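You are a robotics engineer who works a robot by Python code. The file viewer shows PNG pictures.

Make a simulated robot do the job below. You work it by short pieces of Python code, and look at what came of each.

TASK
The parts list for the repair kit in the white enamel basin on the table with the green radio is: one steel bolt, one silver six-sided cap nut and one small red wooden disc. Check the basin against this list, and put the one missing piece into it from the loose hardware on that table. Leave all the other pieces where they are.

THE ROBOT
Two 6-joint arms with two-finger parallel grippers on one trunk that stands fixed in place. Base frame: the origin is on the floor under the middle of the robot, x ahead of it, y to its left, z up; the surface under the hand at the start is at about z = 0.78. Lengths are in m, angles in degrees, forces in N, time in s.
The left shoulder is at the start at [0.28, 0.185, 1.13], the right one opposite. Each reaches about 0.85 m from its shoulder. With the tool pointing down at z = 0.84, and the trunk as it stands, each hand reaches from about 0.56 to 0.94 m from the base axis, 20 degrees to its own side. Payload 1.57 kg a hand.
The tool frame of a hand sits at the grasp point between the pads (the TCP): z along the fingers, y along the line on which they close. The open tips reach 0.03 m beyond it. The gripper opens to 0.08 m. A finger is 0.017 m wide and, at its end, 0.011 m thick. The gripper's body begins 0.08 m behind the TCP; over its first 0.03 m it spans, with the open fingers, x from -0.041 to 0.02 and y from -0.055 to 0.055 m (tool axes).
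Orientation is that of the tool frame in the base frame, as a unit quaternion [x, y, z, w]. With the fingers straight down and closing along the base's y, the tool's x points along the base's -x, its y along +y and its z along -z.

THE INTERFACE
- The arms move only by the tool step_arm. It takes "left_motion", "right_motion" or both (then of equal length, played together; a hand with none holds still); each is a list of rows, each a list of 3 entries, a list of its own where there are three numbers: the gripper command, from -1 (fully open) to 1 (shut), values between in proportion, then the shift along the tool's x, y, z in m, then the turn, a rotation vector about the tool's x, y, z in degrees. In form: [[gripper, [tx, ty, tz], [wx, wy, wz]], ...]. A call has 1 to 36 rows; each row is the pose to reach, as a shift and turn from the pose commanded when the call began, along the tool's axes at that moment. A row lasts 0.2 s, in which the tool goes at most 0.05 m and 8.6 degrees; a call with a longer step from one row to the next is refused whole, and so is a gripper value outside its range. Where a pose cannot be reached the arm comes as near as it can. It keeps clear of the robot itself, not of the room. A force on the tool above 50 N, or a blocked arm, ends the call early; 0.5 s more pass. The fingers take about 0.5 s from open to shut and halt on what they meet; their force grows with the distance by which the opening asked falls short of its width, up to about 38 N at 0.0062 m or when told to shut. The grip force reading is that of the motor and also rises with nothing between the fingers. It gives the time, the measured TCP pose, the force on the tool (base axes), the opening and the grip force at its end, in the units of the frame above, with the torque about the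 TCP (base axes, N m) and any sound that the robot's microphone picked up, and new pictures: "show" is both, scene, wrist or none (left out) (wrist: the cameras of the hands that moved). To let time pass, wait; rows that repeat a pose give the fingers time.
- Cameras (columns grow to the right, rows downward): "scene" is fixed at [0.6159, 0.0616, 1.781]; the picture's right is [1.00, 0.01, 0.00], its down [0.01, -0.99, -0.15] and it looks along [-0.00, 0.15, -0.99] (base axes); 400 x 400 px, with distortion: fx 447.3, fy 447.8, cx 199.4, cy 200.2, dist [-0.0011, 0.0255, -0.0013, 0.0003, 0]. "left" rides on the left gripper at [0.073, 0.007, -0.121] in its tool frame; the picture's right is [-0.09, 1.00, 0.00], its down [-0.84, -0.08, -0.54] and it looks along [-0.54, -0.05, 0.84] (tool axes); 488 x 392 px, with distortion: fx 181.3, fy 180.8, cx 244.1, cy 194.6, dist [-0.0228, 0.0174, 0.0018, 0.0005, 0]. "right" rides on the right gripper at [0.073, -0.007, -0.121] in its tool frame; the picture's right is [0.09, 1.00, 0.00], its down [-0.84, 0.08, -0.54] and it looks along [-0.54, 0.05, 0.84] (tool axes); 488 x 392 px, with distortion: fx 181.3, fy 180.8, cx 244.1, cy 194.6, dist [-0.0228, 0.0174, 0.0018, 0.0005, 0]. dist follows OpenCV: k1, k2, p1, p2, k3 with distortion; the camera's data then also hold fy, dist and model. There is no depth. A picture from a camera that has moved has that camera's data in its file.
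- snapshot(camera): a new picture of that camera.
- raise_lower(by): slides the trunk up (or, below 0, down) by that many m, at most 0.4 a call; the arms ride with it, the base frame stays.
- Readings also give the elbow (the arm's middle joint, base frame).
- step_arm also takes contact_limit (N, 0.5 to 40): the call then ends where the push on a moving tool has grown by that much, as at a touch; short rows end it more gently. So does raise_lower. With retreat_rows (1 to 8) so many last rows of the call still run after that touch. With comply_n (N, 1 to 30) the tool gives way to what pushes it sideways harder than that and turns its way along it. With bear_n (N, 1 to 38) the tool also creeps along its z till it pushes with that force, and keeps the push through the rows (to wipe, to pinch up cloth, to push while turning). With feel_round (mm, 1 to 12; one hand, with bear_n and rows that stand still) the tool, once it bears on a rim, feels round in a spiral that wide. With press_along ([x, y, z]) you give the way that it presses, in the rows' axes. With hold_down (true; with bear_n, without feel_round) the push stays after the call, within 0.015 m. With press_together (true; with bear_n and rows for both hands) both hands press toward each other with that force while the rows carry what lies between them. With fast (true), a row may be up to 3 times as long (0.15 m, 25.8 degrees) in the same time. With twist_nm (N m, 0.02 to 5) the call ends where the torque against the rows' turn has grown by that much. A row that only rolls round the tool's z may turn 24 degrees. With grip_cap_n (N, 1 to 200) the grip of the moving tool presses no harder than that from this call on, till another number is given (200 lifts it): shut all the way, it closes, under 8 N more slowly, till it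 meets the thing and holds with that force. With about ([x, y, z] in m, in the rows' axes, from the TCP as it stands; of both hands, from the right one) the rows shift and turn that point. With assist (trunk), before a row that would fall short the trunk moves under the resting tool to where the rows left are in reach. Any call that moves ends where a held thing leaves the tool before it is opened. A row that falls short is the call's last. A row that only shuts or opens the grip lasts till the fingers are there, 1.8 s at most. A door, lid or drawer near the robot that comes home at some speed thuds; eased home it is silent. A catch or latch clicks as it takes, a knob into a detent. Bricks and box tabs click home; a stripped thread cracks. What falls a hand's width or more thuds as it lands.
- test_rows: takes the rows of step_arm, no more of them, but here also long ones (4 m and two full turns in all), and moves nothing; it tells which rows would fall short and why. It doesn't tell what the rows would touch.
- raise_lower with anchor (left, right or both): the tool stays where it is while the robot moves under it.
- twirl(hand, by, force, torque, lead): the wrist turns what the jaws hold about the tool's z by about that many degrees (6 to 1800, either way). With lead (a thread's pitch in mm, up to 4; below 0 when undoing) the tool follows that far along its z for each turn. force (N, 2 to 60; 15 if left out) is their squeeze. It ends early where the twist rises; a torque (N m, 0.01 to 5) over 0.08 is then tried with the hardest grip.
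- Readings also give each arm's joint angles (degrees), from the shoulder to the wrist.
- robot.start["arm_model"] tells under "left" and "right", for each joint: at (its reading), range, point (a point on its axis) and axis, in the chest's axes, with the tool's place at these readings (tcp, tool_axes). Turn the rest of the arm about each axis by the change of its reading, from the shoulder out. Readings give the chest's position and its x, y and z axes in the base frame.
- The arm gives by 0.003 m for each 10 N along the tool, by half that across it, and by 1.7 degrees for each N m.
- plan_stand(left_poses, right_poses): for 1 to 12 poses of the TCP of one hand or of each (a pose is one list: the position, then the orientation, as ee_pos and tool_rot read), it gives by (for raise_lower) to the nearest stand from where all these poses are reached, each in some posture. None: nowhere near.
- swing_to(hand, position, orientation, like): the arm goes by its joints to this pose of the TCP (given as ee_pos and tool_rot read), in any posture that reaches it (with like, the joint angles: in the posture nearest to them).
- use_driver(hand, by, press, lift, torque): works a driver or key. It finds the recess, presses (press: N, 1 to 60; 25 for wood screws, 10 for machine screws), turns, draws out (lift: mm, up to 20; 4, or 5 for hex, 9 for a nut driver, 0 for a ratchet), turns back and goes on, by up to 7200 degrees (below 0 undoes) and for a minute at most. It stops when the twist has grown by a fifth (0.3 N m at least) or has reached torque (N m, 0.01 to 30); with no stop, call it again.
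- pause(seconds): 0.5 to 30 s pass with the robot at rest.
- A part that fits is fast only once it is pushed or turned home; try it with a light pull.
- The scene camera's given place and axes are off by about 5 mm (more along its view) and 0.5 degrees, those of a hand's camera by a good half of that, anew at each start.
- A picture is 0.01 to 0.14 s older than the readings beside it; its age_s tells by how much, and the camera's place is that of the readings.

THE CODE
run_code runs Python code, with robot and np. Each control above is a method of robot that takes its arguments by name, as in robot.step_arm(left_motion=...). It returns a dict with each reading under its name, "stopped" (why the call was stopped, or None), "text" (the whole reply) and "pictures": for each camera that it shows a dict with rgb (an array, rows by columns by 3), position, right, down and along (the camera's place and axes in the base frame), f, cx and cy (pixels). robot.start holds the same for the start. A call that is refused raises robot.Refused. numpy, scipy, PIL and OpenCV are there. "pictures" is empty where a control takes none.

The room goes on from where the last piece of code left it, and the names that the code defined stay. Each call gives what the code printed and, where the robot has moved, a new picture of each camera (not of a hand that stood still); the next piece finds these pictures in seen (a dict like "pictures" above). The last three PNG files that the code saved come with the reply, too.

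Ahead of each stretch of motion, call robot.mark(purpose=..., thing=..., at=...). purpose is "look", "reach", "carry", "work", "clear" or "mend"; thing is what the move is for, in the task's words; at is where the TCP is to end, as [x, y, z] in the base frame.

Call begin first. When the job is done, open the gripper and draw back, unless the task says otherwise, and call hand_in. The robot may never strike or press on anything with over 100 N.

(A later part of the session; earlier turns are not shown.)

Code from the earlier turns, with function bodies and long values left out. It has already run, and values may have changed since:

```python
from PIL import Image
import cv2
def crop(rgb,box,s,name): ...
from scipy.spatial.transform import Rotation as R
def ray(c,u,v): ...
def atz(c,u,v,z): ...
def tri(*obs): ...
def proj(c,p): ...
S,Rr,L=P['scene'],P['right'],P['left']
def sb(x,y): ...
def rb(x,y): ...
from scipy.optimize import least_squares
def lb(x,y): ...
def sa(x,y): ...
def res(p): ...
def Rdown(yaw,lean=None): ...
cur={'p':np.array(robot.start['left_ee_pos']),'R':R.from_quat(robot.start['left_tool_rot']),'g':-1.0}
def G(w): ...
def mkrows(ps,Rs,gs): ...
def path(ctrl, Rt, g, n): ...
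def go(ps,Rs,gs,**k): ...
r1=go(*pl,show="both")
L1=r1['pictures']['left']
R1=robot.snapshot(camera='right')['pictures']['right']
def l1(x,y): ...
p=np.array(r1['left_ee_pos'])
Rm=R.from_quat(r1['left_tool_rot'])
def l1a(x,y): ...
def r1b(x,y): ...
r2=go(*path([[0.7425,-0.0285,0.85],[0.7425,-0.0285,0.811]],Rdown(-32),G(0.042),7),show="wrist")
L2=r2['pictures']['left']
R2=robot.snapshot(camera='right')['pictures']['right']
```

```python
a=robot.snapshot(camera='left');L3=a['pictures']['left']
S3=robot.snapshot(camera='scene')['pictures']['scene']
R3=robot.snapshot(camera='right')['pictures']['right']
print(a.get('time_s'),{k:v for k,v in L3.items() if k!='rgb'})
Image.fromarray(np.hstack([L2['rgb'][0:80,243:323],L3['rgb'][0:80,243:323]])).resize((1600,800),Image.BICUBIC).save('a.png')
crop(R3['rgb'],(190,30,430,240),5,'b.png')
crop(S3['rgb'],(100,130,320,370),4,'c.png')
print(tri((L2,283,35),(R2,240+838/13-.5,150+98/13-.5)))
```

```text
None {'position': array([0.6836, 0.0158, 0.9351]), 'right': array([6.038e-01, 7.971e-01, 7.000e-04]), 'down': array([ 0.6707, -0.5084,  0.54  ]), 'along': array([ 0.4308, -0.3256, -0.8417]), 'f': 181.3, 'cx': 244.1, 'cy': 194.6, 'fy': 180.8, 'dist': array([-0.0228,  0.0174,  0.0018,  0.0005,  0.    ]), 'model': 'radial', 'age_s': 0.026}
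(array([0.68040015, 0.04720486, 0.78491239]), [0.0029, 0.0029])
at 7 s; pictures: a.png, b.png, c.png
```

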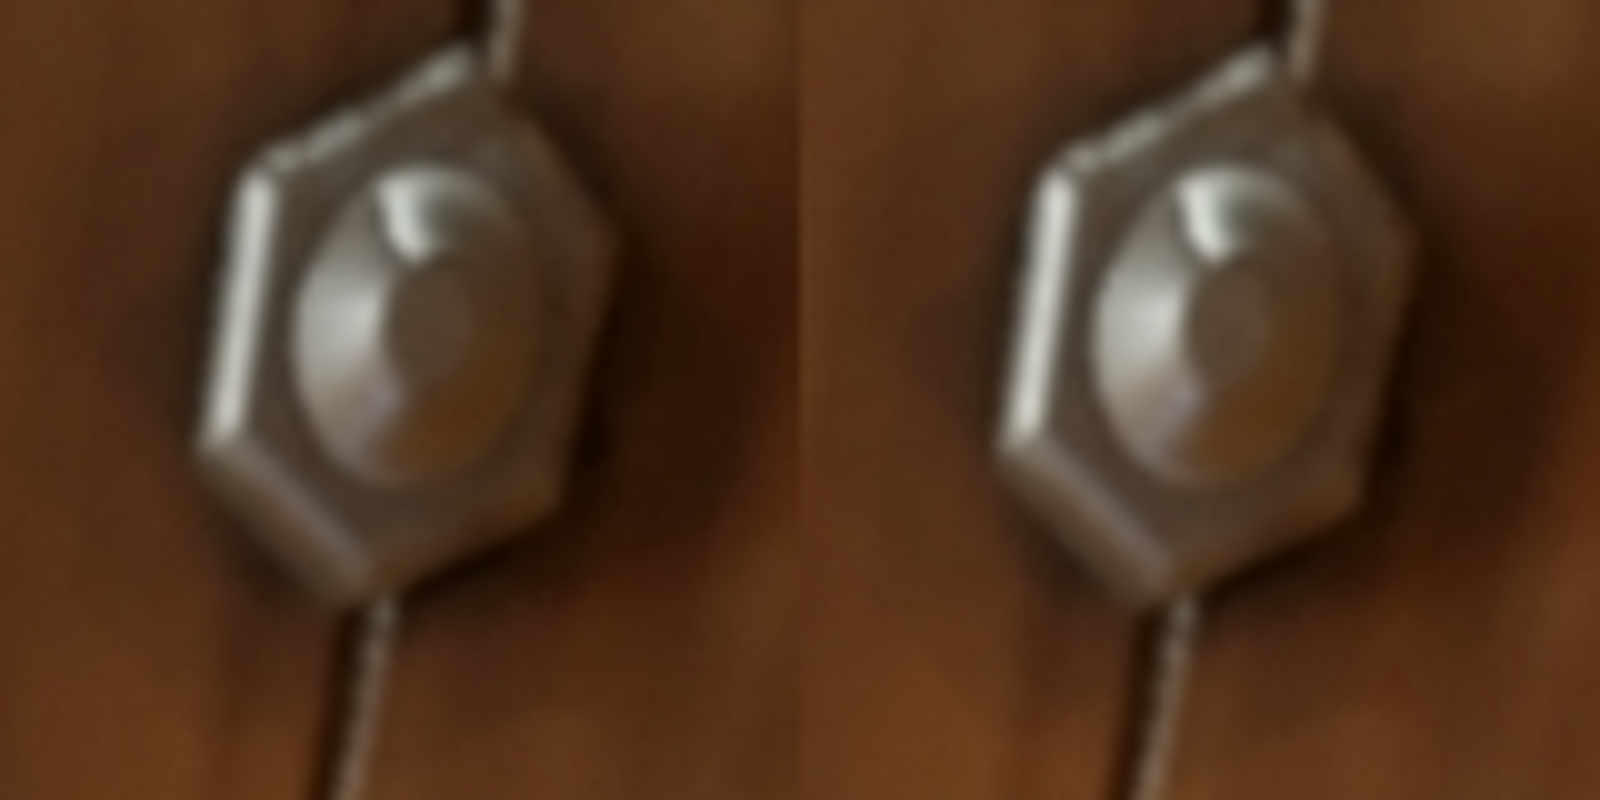

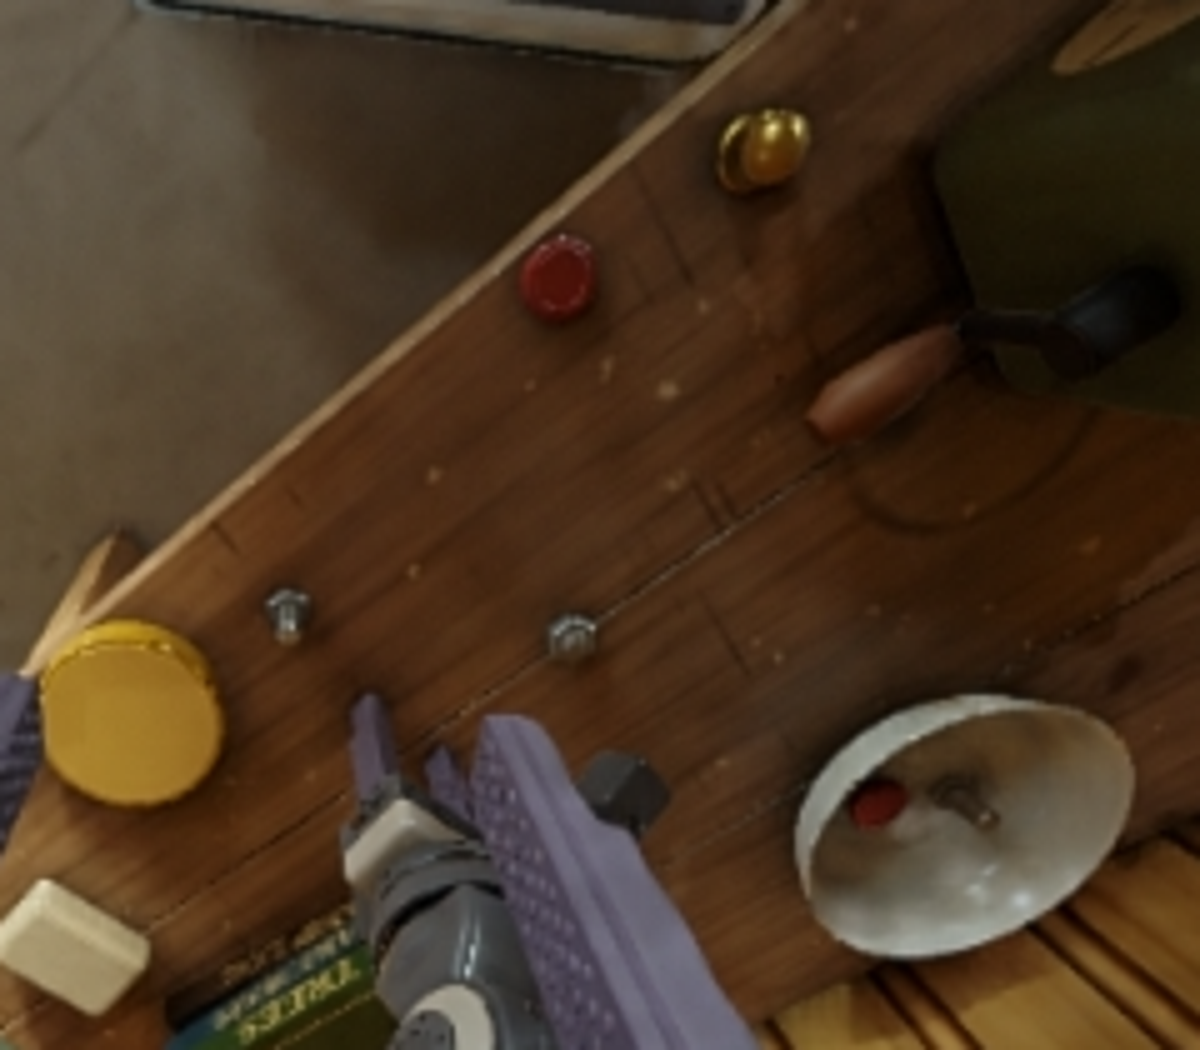

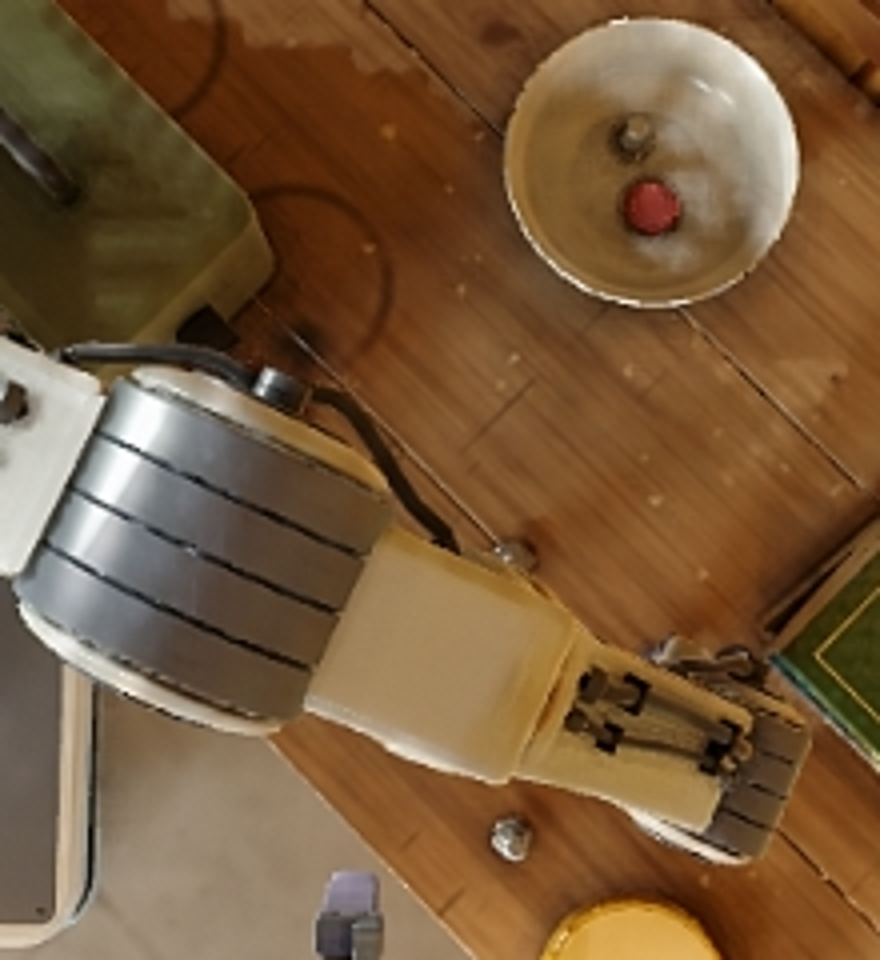

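```python
V=[(470,50),(620,240),(558,505),(365,590),(215,440),(250,175)]
W=np.array([atz(L2,243+x/10-.5,y/10-.5,0.788) for x,y in V])
c=W.mean(0);print(c,np.linalg.norm(W-c,axis=1))
ang=np.degrees(np.arctan2(W[:,1]-c[1],W[:,0]-c[0]));print(ang,(ang+30)%60)
print('radio corner',tri((S,163,178),lb(590,205)),'crank',tri(sb(375,50),rb(815,425)))
```

```text
[0.67920022 0.04984781 0.788     ] [0.01269218 0.01279877 0.01295228 0.01232535 0.01272837 0.0129358 ]
[ 134.90157318   73.92385067   15.59238774  -44.58635387 -105.95189651
 -162.5484592 ] [44.90157318 43.92385067 45.59238774 45.41364613 44.04810349 47.4515408 ]
radio corner (array([0.54270514, 0.22085191, 0.9610252 ]), [0.0053, 0.0053]) crank (array([0.56521973, 0.11746773, 0.80391491]), [0.0041, 0.0041])
at 7 s; pictures: none, as the robot has not moved
```

```python
robot.mark(purpose="mend",thing="silver six-sided cap nut",at=[0.678,0.048,0.811])
r3=go(*path([[0.728,-0.011,0.855],[0.678,0.048,0.875],[0.678,0.048,0.811]],Rdown(-45),G(0.042),10),show="wrist")
L4=r3['pictures']['left']
crop(L4['rgb'],(185,120,305,240),8,'a.png')
R4=robot.snapshot(camera='right')['pictures']['right']
crop(R4['rgb'],(270,125,340,195),13,'b.png')
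```

```text
time_s: 9.6
left_ee_pos: [0.678, 0.0486, 0.811]
left_tool_rot: [0.38, 0.925, -0.001, 0.0]
left_contact_force: [0.9, -0.2, -0.4]
left_ft_torque: [-0.03, 0.01, 0.03]
left_opening: 0.0424
left_finger_force: 0.0
left_joint angles: [-18.7, 53.5, 0.0, 105.9, 0.5, 20.5, -26.4]
left_elbow: [0.5501, 0.0921, 1.2975]
right_ee_pos: [0.6009, -0.1186, 1.1064]
right_tool_rot: [0.0, 1.0, 0.001, 0.0]
right_contact_force: [0.2, -0.2, 0.2]
right_ft_torque: [0.01, 0.03, 0.0]
right_opening: 0.0799
right_finger_force: 0.1
right_joint angles: [-11.9, 4.5, 0.0, 117.4, 0.0, 58.1, 11.9]
right_elbow: [0.3386, -0.1728, 1.454]
left joints allow a turn about the tool's z of: [140.0, -200.0]
trunk travel left (down, up): [-0.725, 0.265]
chest position: [0.2804, 0.0005, 1.1288]
chest axes: [[1.0, 0.0, -0.0001], [0.0, 1.0, 0.0], [0.0001, 0.0, 1.0]]
at 10 s; pictures: scene, left, a.png, b.png
```

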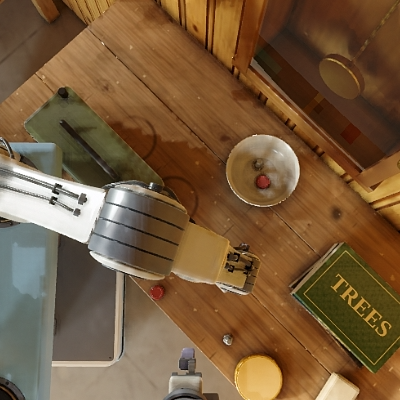

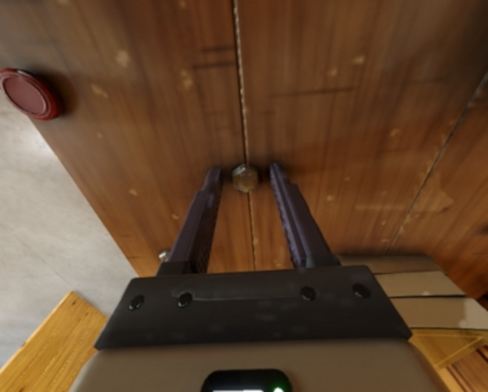

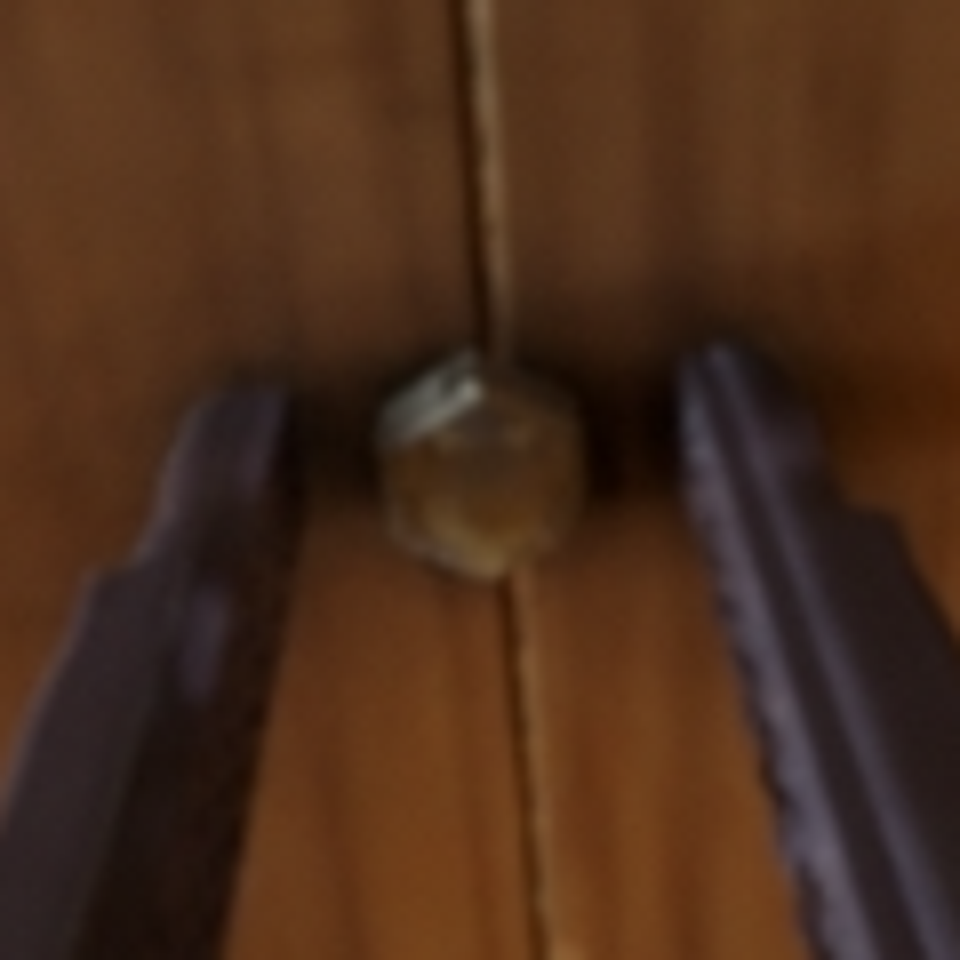

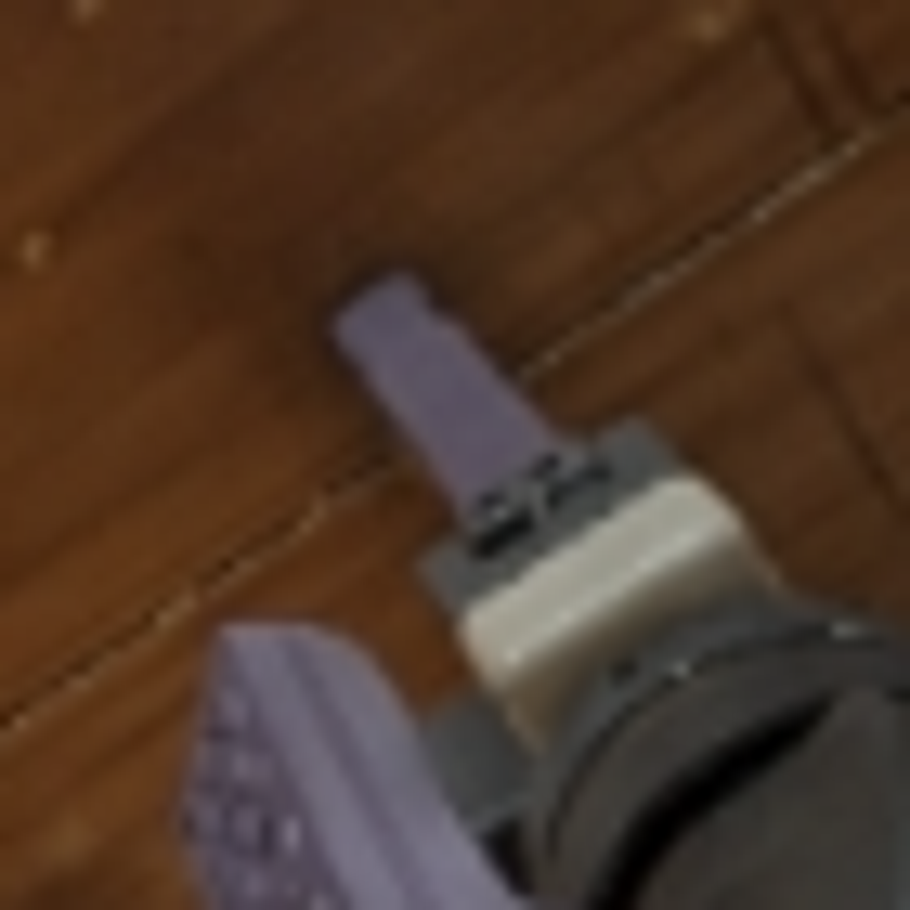

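```python
robot.mark(purpose="reach",thing="silver six-sided cap nut",at=[0.678,0.048,0.811])
r4=go([cur['p']],[cur['R']],[1.0],grip_cap_n=20,show="wrist")
crop(r4['pictures']['left']['rgb'],(185,120,305,240),8,'a.png')
crop(S3['rgb'],(235,145,290,200),16,'b.png')
```

```text
time_s: 10.8
left_ee_pos: [0.6783, 0.0485, 0.8115]
left_tool_rot: [0.38, 0.925, -0.001, 0.0]
left_contact_force: [0.2, 0.3, 1.0]
left_mean force: [0.06, 0.1, 0.18]
left_ft_torque: [-0.02, 0.03, 0.0]
left_opening: 0.0228
left_finger_force: 18.4
left_joint angles: [-18.7, 53.5, 0.0, 105.9, 0.5, 20.6, -26.4]
left_elbow: [0.5501, 0.0921, 1.2975]
right_ee_pos: [0.6009, -0.1186, 1.1064]
right_tool_rot: [0.0, 1.0, 0.001, 0.0]
right_contact_force: [0.8, -0.3, 0.2]
right_mean force: [-0.15, -0.17, 0.06]
right_ft_torque: [0.01, 0.01, 0.01]
right_opening: 0.0799
right_finger_force: 0.1
right_joint angles: [-11.9, 4.5, 0.0, 117.4, 0.0, 58.1, 11.9]
right_elbow: [0.3386, -0.1728, 1.454]
left joints allow a turn about the tool's z of: [140.0, -200.0]
trunk travel left (down, up): [-0.725, 0.265]
chest position: [0.2804, 0.0005, 1.1288]
chest axes: [[1.0, 0.0, -0.0001], [0.0, 1.0, 0.0], [0.0001, 0.0, 1.0]]
at 11 s; pictures: scene, left, a.png, b.png
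```

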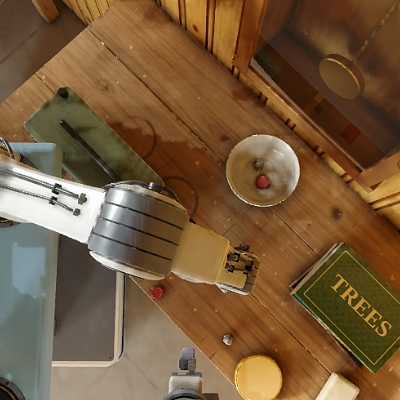

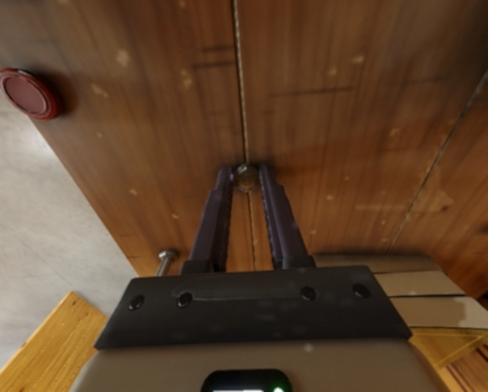

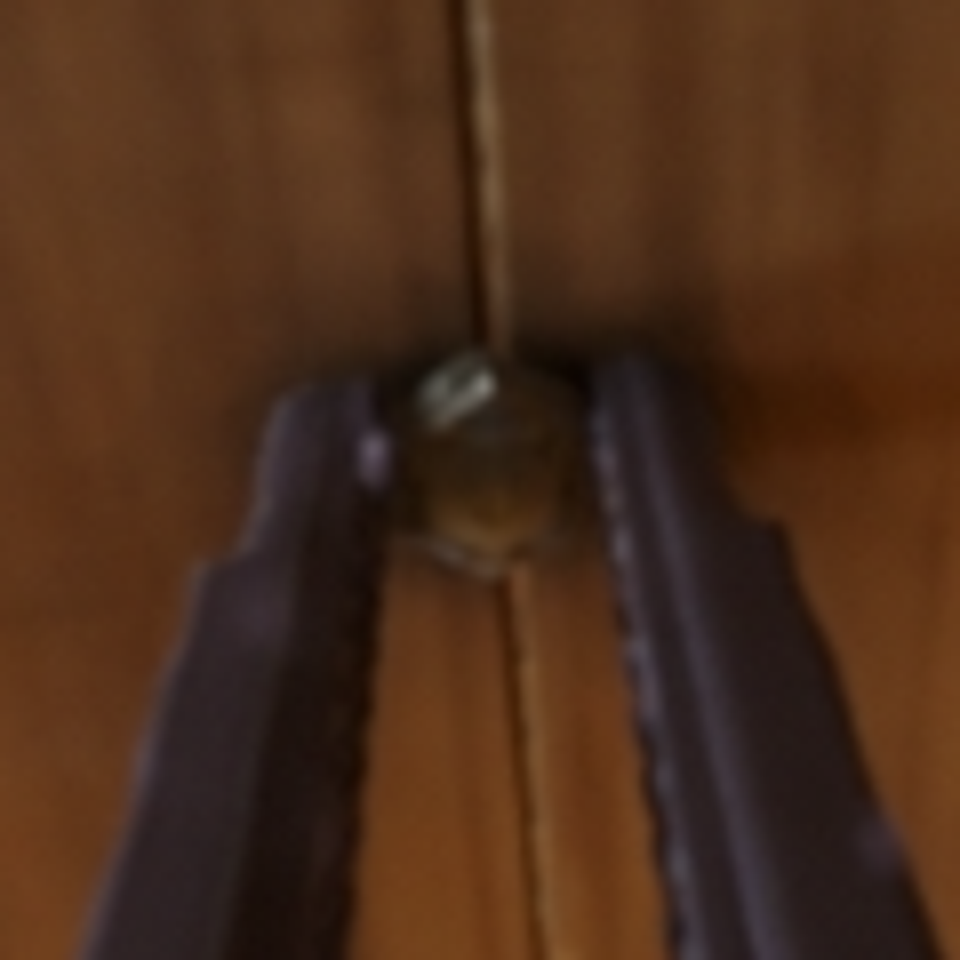

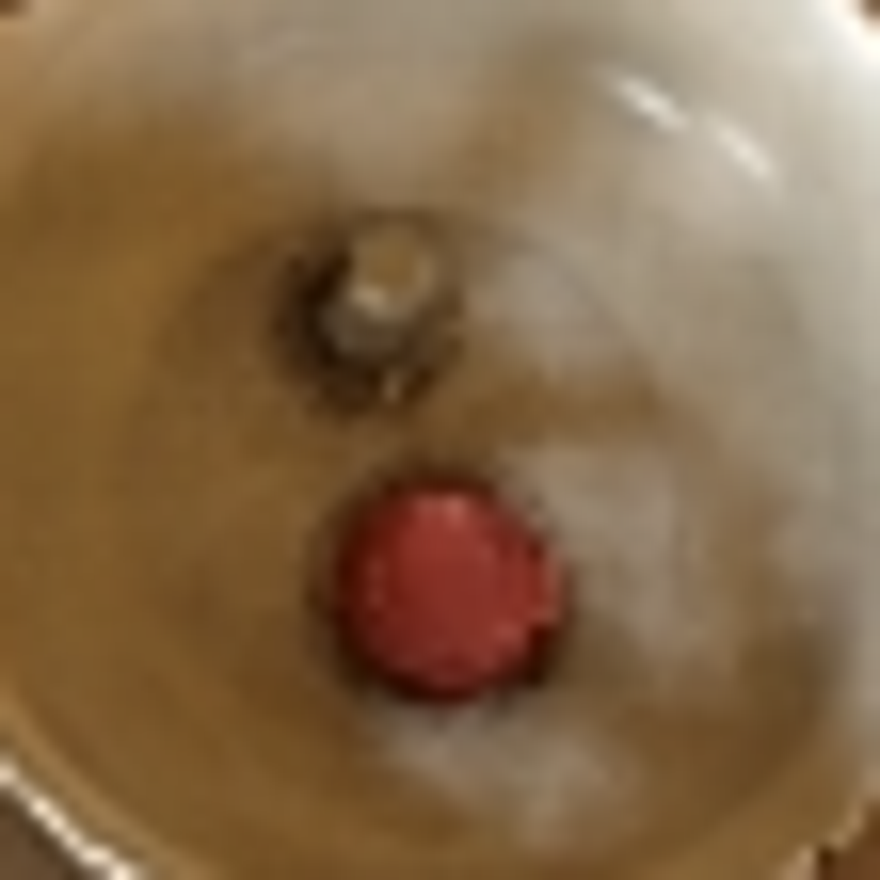

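```python
pl=path([[0.678,0.048,0.93],[0.715,0.21,0.925],[0.725,0.260,0.885]],Rdown(10),1.0,14)
print(np.round(pl[0],3))
t=robot.test_rows(left_motion=mkrows(*pl))['text'];print(t)
if 'every row is in reach' in t:
    robot.mark(purpose="carry",thing="silver six-sided cap nut",at=[0.725,0.260,0.885])
    r5=go(*pl,show="wrist")
    L5=r5['pictures']['left']
    crop(L5['rgb'],(165,70,335,240),6,'a.png')
    R5=robot.snapshot(camera='right')['pictures']['right']
    crop(R5['rgb'],(335,150,435,250),9,'b.png')
```

```text
[[0.678 0.048 0.819]
 [0.678 0.05  0.831]
 [0.679 0.054 0.848]
 [0.682 0.064 0.867]
 [0.685 0.081 0.884]
 [0.691 0.103 0.898]
 [0.696 0.13  0.906]
 [0.703 0.157 0.91 ]
 [0.708 0.183 0.91 ]
 [0.714 0.207 0.907]
 [0.718 0.227 0.902]
 [0.721 0.243 0.895]
 [0.724 0.254 0.889]
 [0.725 0.26  0.885]]
every row is in reach
time_s: 14.3
left_ee_pos: [0.7269, 0.2618, 0.8877]
left_tool_rot: [-0.088, 0.996, 0.0, 0.0]
left_contact_force: [0.2, 0.0, 0.4]
left_ft_torque: [0.02, -0.02, -0.02]
left_opening: 0.0228
left_finger_force: 18.7
left_joint angles: [9.6, 45.6, 0.0, 100.4, -0.1, 34.0, 0.6]
left_elbow: [0.5373, 0.2295, 1.3349]
right_ee_pos: [0.601, -0.1185, 1.1064]
right_tool_rot: [0.0, 1.0, 0.001, 0.0]
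right_contact_force: [-1.0, -0.7, 0.8]
right_ft_torque: [-0.02, 0.0, 0.01]
right_opening: 0.0799
right_finger_force: 0.0
right_joint angles: [-11.9, 4.5, 0.0, 117.4, 0.0, 58.1, 11.9]
right_elbow: [0.3386, -0.1728, 1.454]
left joints allow a turn about the tool's z of: [170.0, -170.0]
trunk travel left (down, up): [-0.725, 0.265]
chest position: [0.2804, 0.0006, 1.1288]
chest axes: [[1.0, 0.0, -0.0001], [0.0, 1.0, 0.0], [0.0001, 0.0, 1.0]]
at 14 s; pictures: scene, left, a.png, b.png
```

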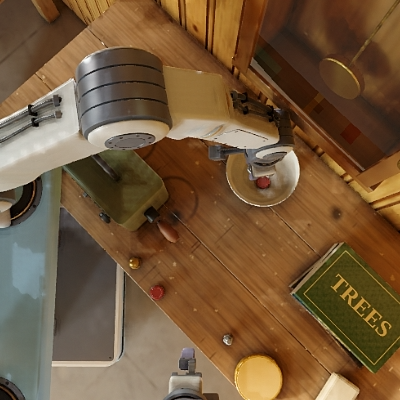

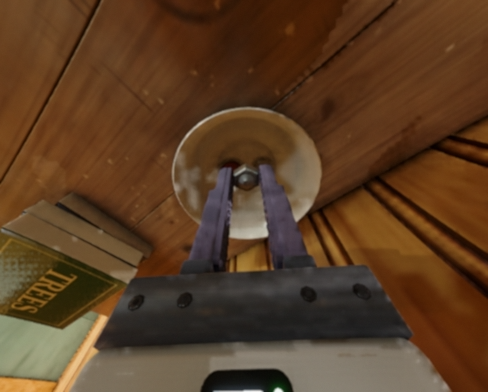

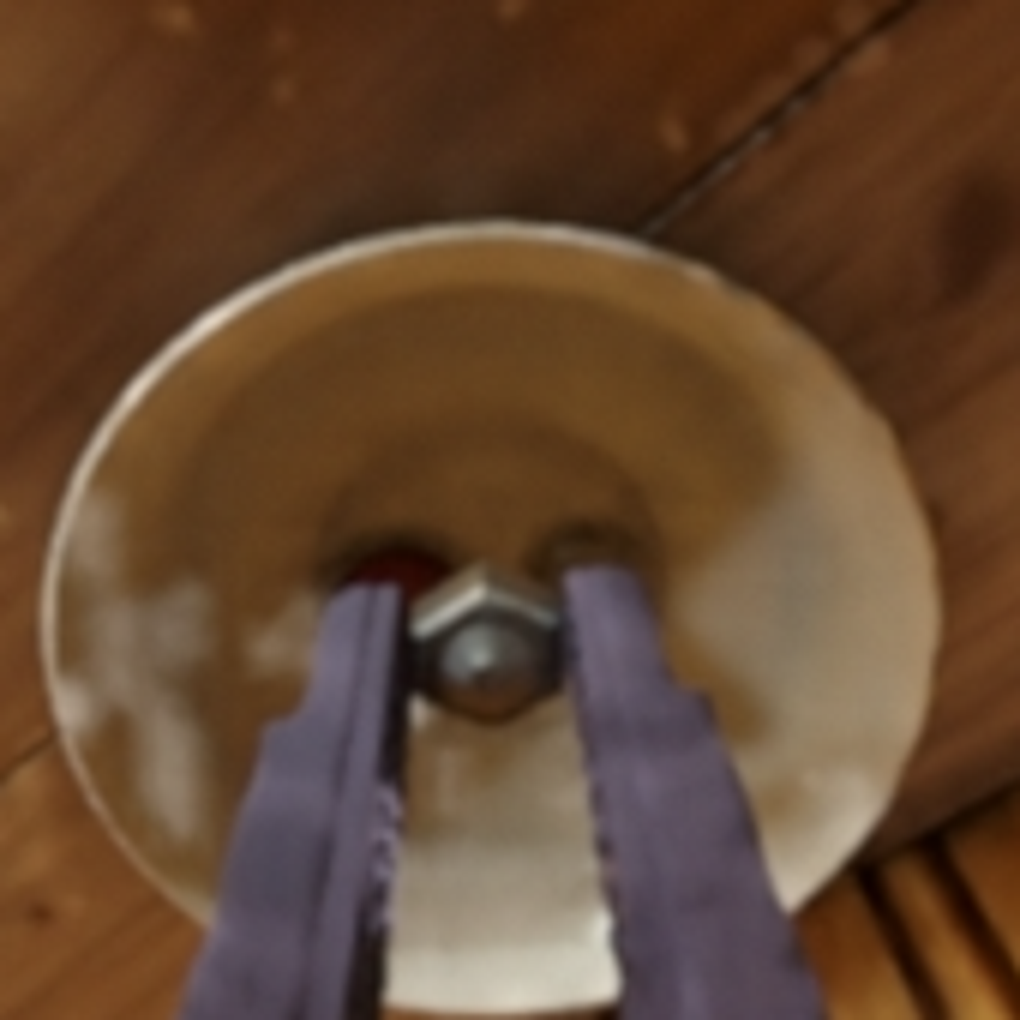

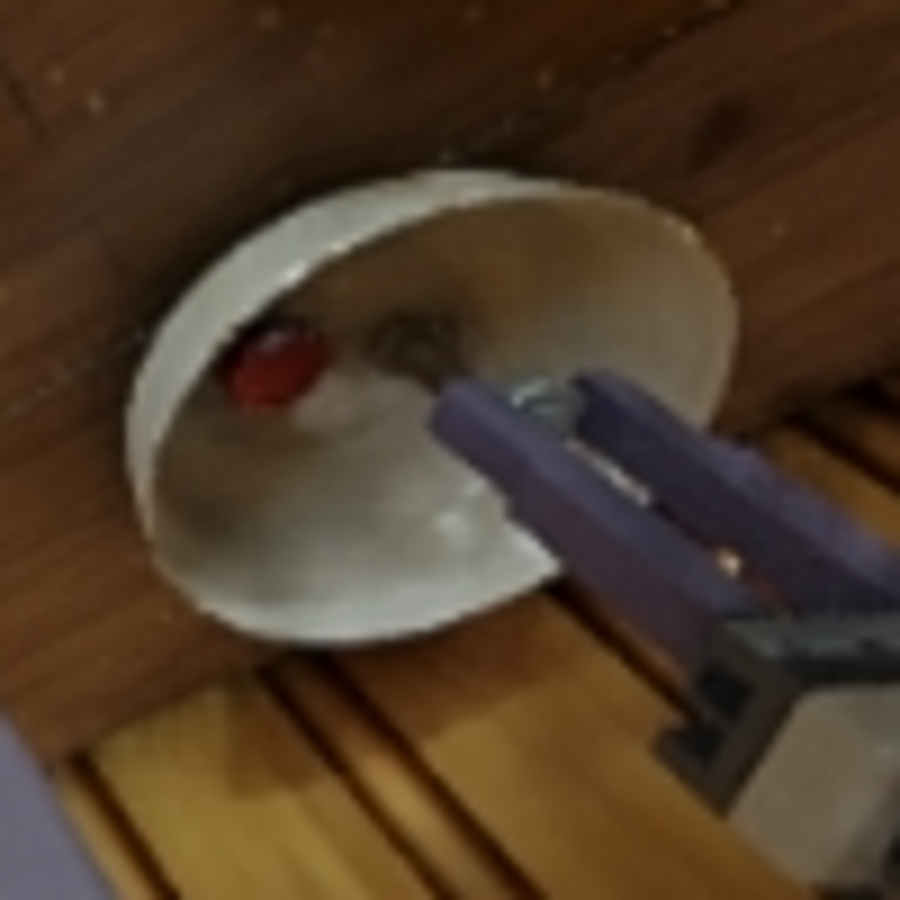

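```python
def l5(x,y): return (L5,165+x/6-.5,70+y/6-.5)
for nm,xy in dict(floor_near=(490,422),floorL=(322,540),floorR=(660,530),disc_near=(400,545),bolt_near=(595,530)).items():
    print(nm,atz(*l5(*xy),0.784))
rim=[l5(500,220),l5(42,620),l5(940,590),l5(500,1015),l5(200,325),l5(790,315),l5(150,860),l5(860,855),rb(1135,775),rb(1010,697),rb(900,957),rb(806,890),rb(1050,915)]
s=least_squares(res,[.77,.27,.83,.08]);print(s.x,np.round(s.fun,4))
im=np.array(Image.open('a.png')).copy()
tgt=np.array([0.7255,0.260,0.783]);Rt=Rdown(10);bias=Rt.apply([0,0.0025,0])
def px(q): return tuple(int(v) for v in (proj(L5,q+bias)+.5-[165,70])*6)
cv2.polylines(im,[np.array([px(tgt+Rt.apply([0.013*np.cos(a),0.013*np.sin(a),0])) for a in np.arange(6)*np.pi/3])],True,(0,255,0),2)
for sy in(-1,1):
    cv2.polylines(im,[np.array([px(tgt+Rt.apply([x,sy*y,-0.003])) for x,y in[(-.0085,.0114),(.0085,.0114),(.0085,.026),(-.0085,.026)]])],True,(0,255,255),2)
Image.fromarray(im).save('c.png')
```

```text
floor_near [0.71600729 0.26311861 0.784     ]
floorL [0.74488092 0.22878894 0.784     ]
floorR [0.73635576 0.30218943 0.784     ]
disc_near [0.7446351  0.24588227 0.784     ]
bolt_near [0.73757136 0.28806491 0.784     ]
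[0.75684022 0.26730089 0.82807727 0.08363276] [ 0.0006  0.0017  0.0002  0.002   0.0002  0.0007 -0.001   0.0027 -0.0045
  0.0008 -0.0021 -0.0017  0.0004]
at 14 s; pictures: c.png
```

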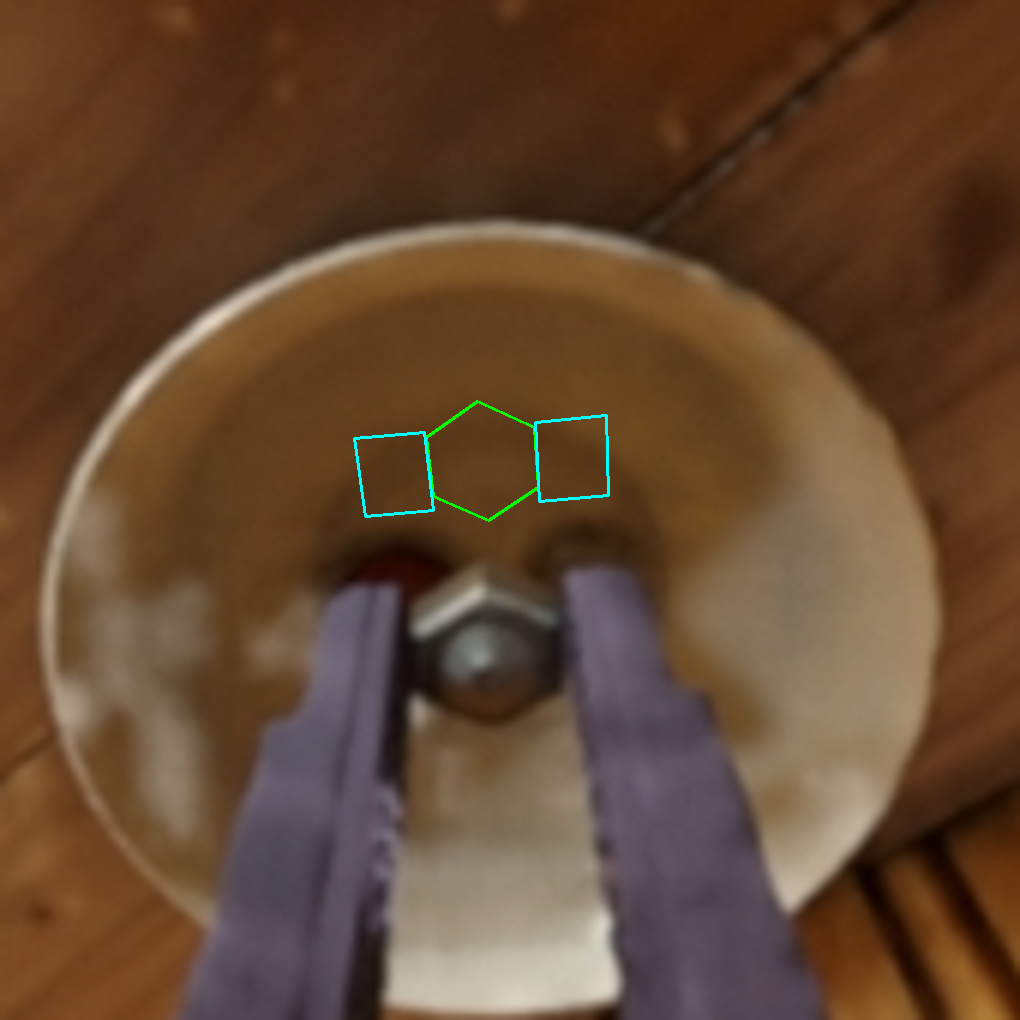

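```python
robot.mark(purpose="carry",thing="silver six-sided cap nut",at=[0.7285,0.260,0.815])
r6=go(*path([[0.7285,0.260,0.86],[0.7285,0.260,0.828]],Rdown(10),1.0,5))
ps=[np.array([0.7285,0.260,z]) for z in np.arange(0.825,0.8095,-0.0025)]
r7=go(ps,[Rdown(10)]*len(ps),[1.0]*len(ps),contact_limit=2.5,show="wrist")
crop(r7['pictures']['left']['rgb'],(165,90,335,260),6,'a.png')
```

```text
time_s: 15.8
left_ee_pos: [0.7286, 0.2599, 0.8307]
left_tool_rot: [-0.089, 0.996, 0.0, 0.0]
left_contact_force: [-0.5, -0.8, 0.1]
left_ft_torque: [0.02, 0.01, -0.02]
left_opening: 0.0228
left_finger_force: 18.7
left_joint angles: [9.5, 53.9, 0.0, 97.9, -0.1, 28.2, 0.7]
left_elbow: [0.5618, 0.23, 1.2932]
right_ee_pos: [0.6009, -0.1186, 1.1064]
right_tool_rot: [0.0, 1.0, 0.001, 0.0]
right_contact_force: [0.3, 0.4, 0.1]
right_ft_torque: [0.02, 0.03, 0.01]
right_opening: 0.0799
right_finger_force: 0.1
right_joint angles: [-11.9, 4.5, 0.0, 117.4, 0.0, 58.1, 11.9]
right_elbow: [0.3386, -0.1728, 1.454]
left joints allow a turn about the tool's z of: [170.0, -170.0]
trunk travel left (down, up): [-0.725, 0.265]
chest position: [0.2804, 0.0005, 1.1288]
chest axes: [[1.0, 0.0, -0.0001], [0.0, 1.0, 0.0], [0.0001, 0.0, 1.0]]
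time_s: 17.5
left_ee_pos: [0.7296, 0.261, 0.8186]
left_tool_rot: [-0.089, 0.996, 0.0, 0.0]
left_contact_force: [0.5, 0.6, 0.0]
left_ft_torque: [0.01, 0.02, 0.02]
left_opening: 0.0227
left_finger_force: 18.4
left_joint angles: [9.6, 55.5, 0.0, 97.3, 0.0, 27.2, 0.6]
left_elbow: [0.5666, 0.2352, 1.2863]
right_ee_pos: [0.6009, -0.1186, 1.1063]
right_tool_rot: [0.0, 1.0, 0.001, 0.0]
right_contact_force: [-0.4, -0.4, 0.1]
right_ft_torque: [-0.01, 0.01, 0.01]
right_opening: 0.0799
right_finger_force: 0.1
right_joint angles: [-11.9, 4.5, 0.0, 117.4, 0.0, 58.1, 11.9]
right_elbow: [0.3386, -0.1728, 1.454]
left joints allow a turn about the tool's z of: [170.0, -170.0]
trunk travel left (down, up): [-0.725, 0.265]
chest position: [0.2804, 0.0005, 1.1287]
chest axes: [[1.0, 0.0, -0.0001], [0.0, 1.0, 0.0], [0.0001, 0.0, 1.0]]
stopped in row 6 (left hand): the force on the tool changed by as much as was asked; the commanded pose now lies on the row's line, as far along as the tool got
at 18 s; pictures: scene, left, a.png
```

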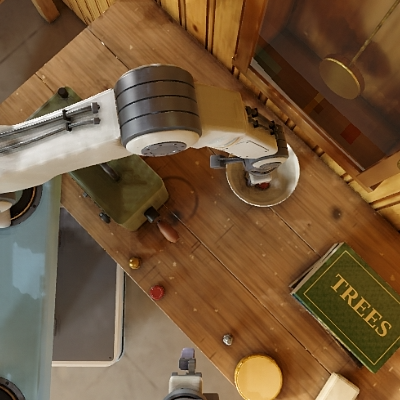

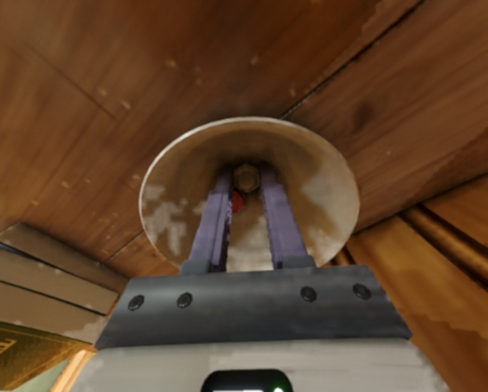

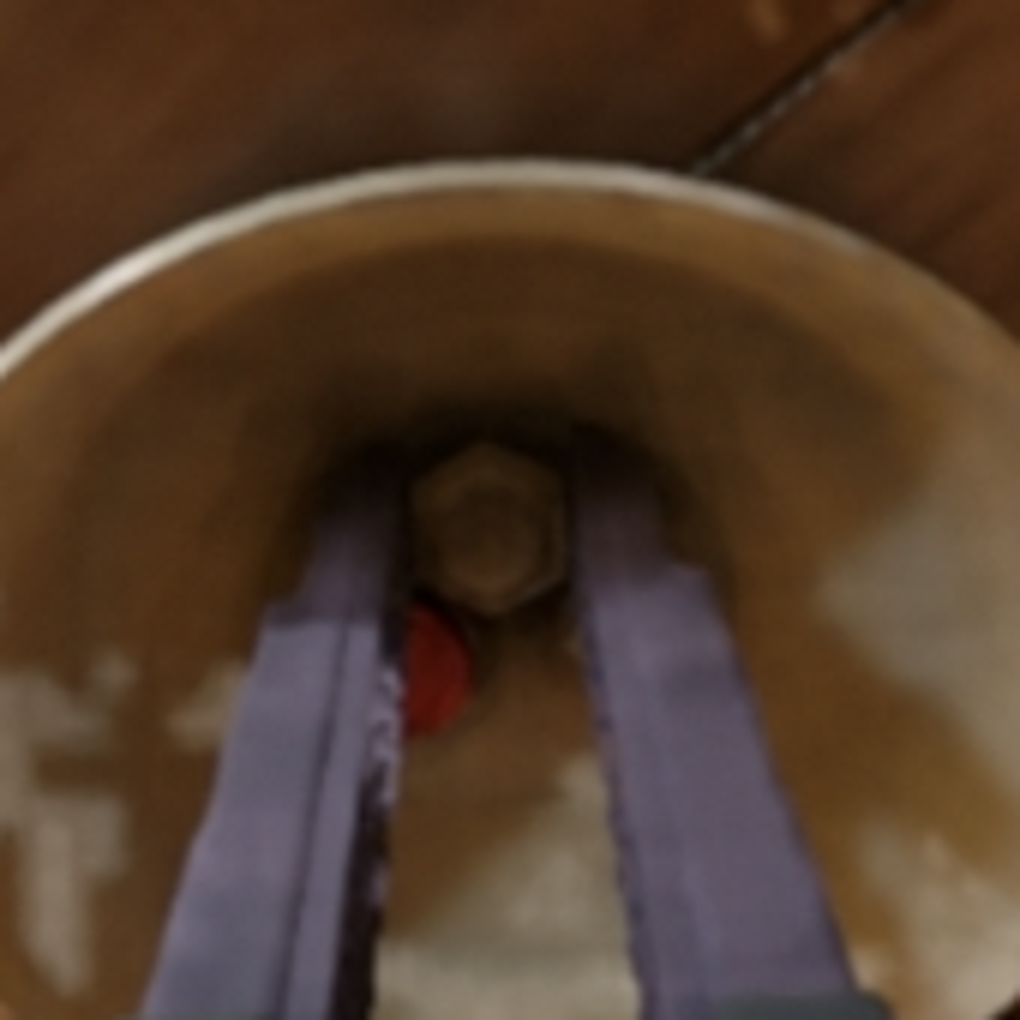

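```python
robot.mark(purpose="clear",thing="silver six-sided cap nut",at=[0.665,0.25,1.02])
r8=go([cur['p']],[cur['R']],[G(0.031)])
if r8['left_opening']>0.027:
    p0=cur['p'].copy()
    ps,Rs,gs=path([[p0[0],p0[1],0.92],[p0[0],p0[1],0.97],[0.665,0.25,1.02]],Rdown(10),G(0.031),10)
    gs=[G(float(np.interp(q[2],[0.885,0.98],[0.031,0.08]))) for q in ps]
    r9=go(ps,Rs,gs,show="both")
    crop(r9['pictures']['left']['rgb'],(195,120,295,220),9,'a.png')
    crop(r9['pictures']['scene']['rgb'],(215,125,315,225),9,'b.png')
    R9=robot.snapshot(camera='right')['pictures']['right']
    crop(R9['rgb'],(190,30,430,240),5,'c.png')
```

```text
time_s: 18.1
left_ee_pos: [0.7295, 0.2611, 0.8184]
left_tool_rot: [-0.089, 0.996, 0.0, 0.0]
left_contact_force: [-0.4, 1.3, 0.2]
left_mean force: [0.08, 0.03, -0.06]
left_ft_torque: [0.01, 0.01, 0.05]
left_opening: 0.0308
left_finger_force: 0.0
left_joint angles: [9.6, 55.6, 0.0, 97.3, 0.0, 27.2, 0.6]
left_elbow: [0.5666, 0.2352, 1.2863]
right_ee_pos: [0.6009, -0.1186, 1.1064]
right_tool_rot: [0.0, 1.0, 0.001, 0.0]
right_contact_force: [-0.8, 0.3, -0.2]
right_mean force: [0.41, 0.23, -0.05]
right_ft_torque: [-0.02, -0.05, 0.01]
right_opening: 0.0799
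right_finger_force: 0.0
right_joint angles: [-11.9, 4.5, 0.0, 117.4, 0.0, 58.1, 11.9]
right_elbow: [0.3386, -0.1728, 1.454]
left joints allow a turn about the tool's z of: [170.0, -170.0]
trunk travel left (down, up): [-0.725, 0.265]
chest position: [0.2804, 0.0005, 1.1288]
chest axes: [[1.0, 0.0, -0.0001], [0.0, 1.0, 0.0], [0.0001, 0.0, 1.0]]
time_s: 20.5
left_ee_pos: [0.6643, 0.2513, 1.0182]
left_tool_rot: [-0.089, 0.996, 0.001, -0.001]
left_contact_force: [-1.0, 0.6, -0.2]
left_ft_torque: [0.01, 0.01, 0.0]
left_opening: 0.0796
left_finger_force: 0.1
left_joint angles: [9.6, 22.0, 0.0, 111.9, -0.2, 46.2, 0.7]
left_elbow: [0.4329, 0.2132, 1.4228]
right_ee_pos: [0.601, -0.1186, 1.1063]
right_tool_rot: [0.0, 1.0, 0.001, 0.0]
right_contact_force: [0.2, -0.4, 0.2]
right_ft_torque: [-0.05, -0.01, -0.03]
right_opening: 0.0799
right_finger_force: 0.0
right_joint angles: [-11.9, 4.5, 0.0, 117.4, 0.0, 58.1, 11.9]
right_elbow: [0.3386, -0.1728, 1.454]
left joints allow a turn about the tool's z of: [170.0, -170.0]
trunk travel left (down, up): [-0.725, 0.265]
chest position: [0.2804, 0.0005, 1.1288]
chest axes: [[1.0, 0.0, -0.0001], [0.0, 1.0, 0.0], [0.0001, 0.0, 1.0]]
at 21 s; pictures: scene, left, a.png, b.png, c.png
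```

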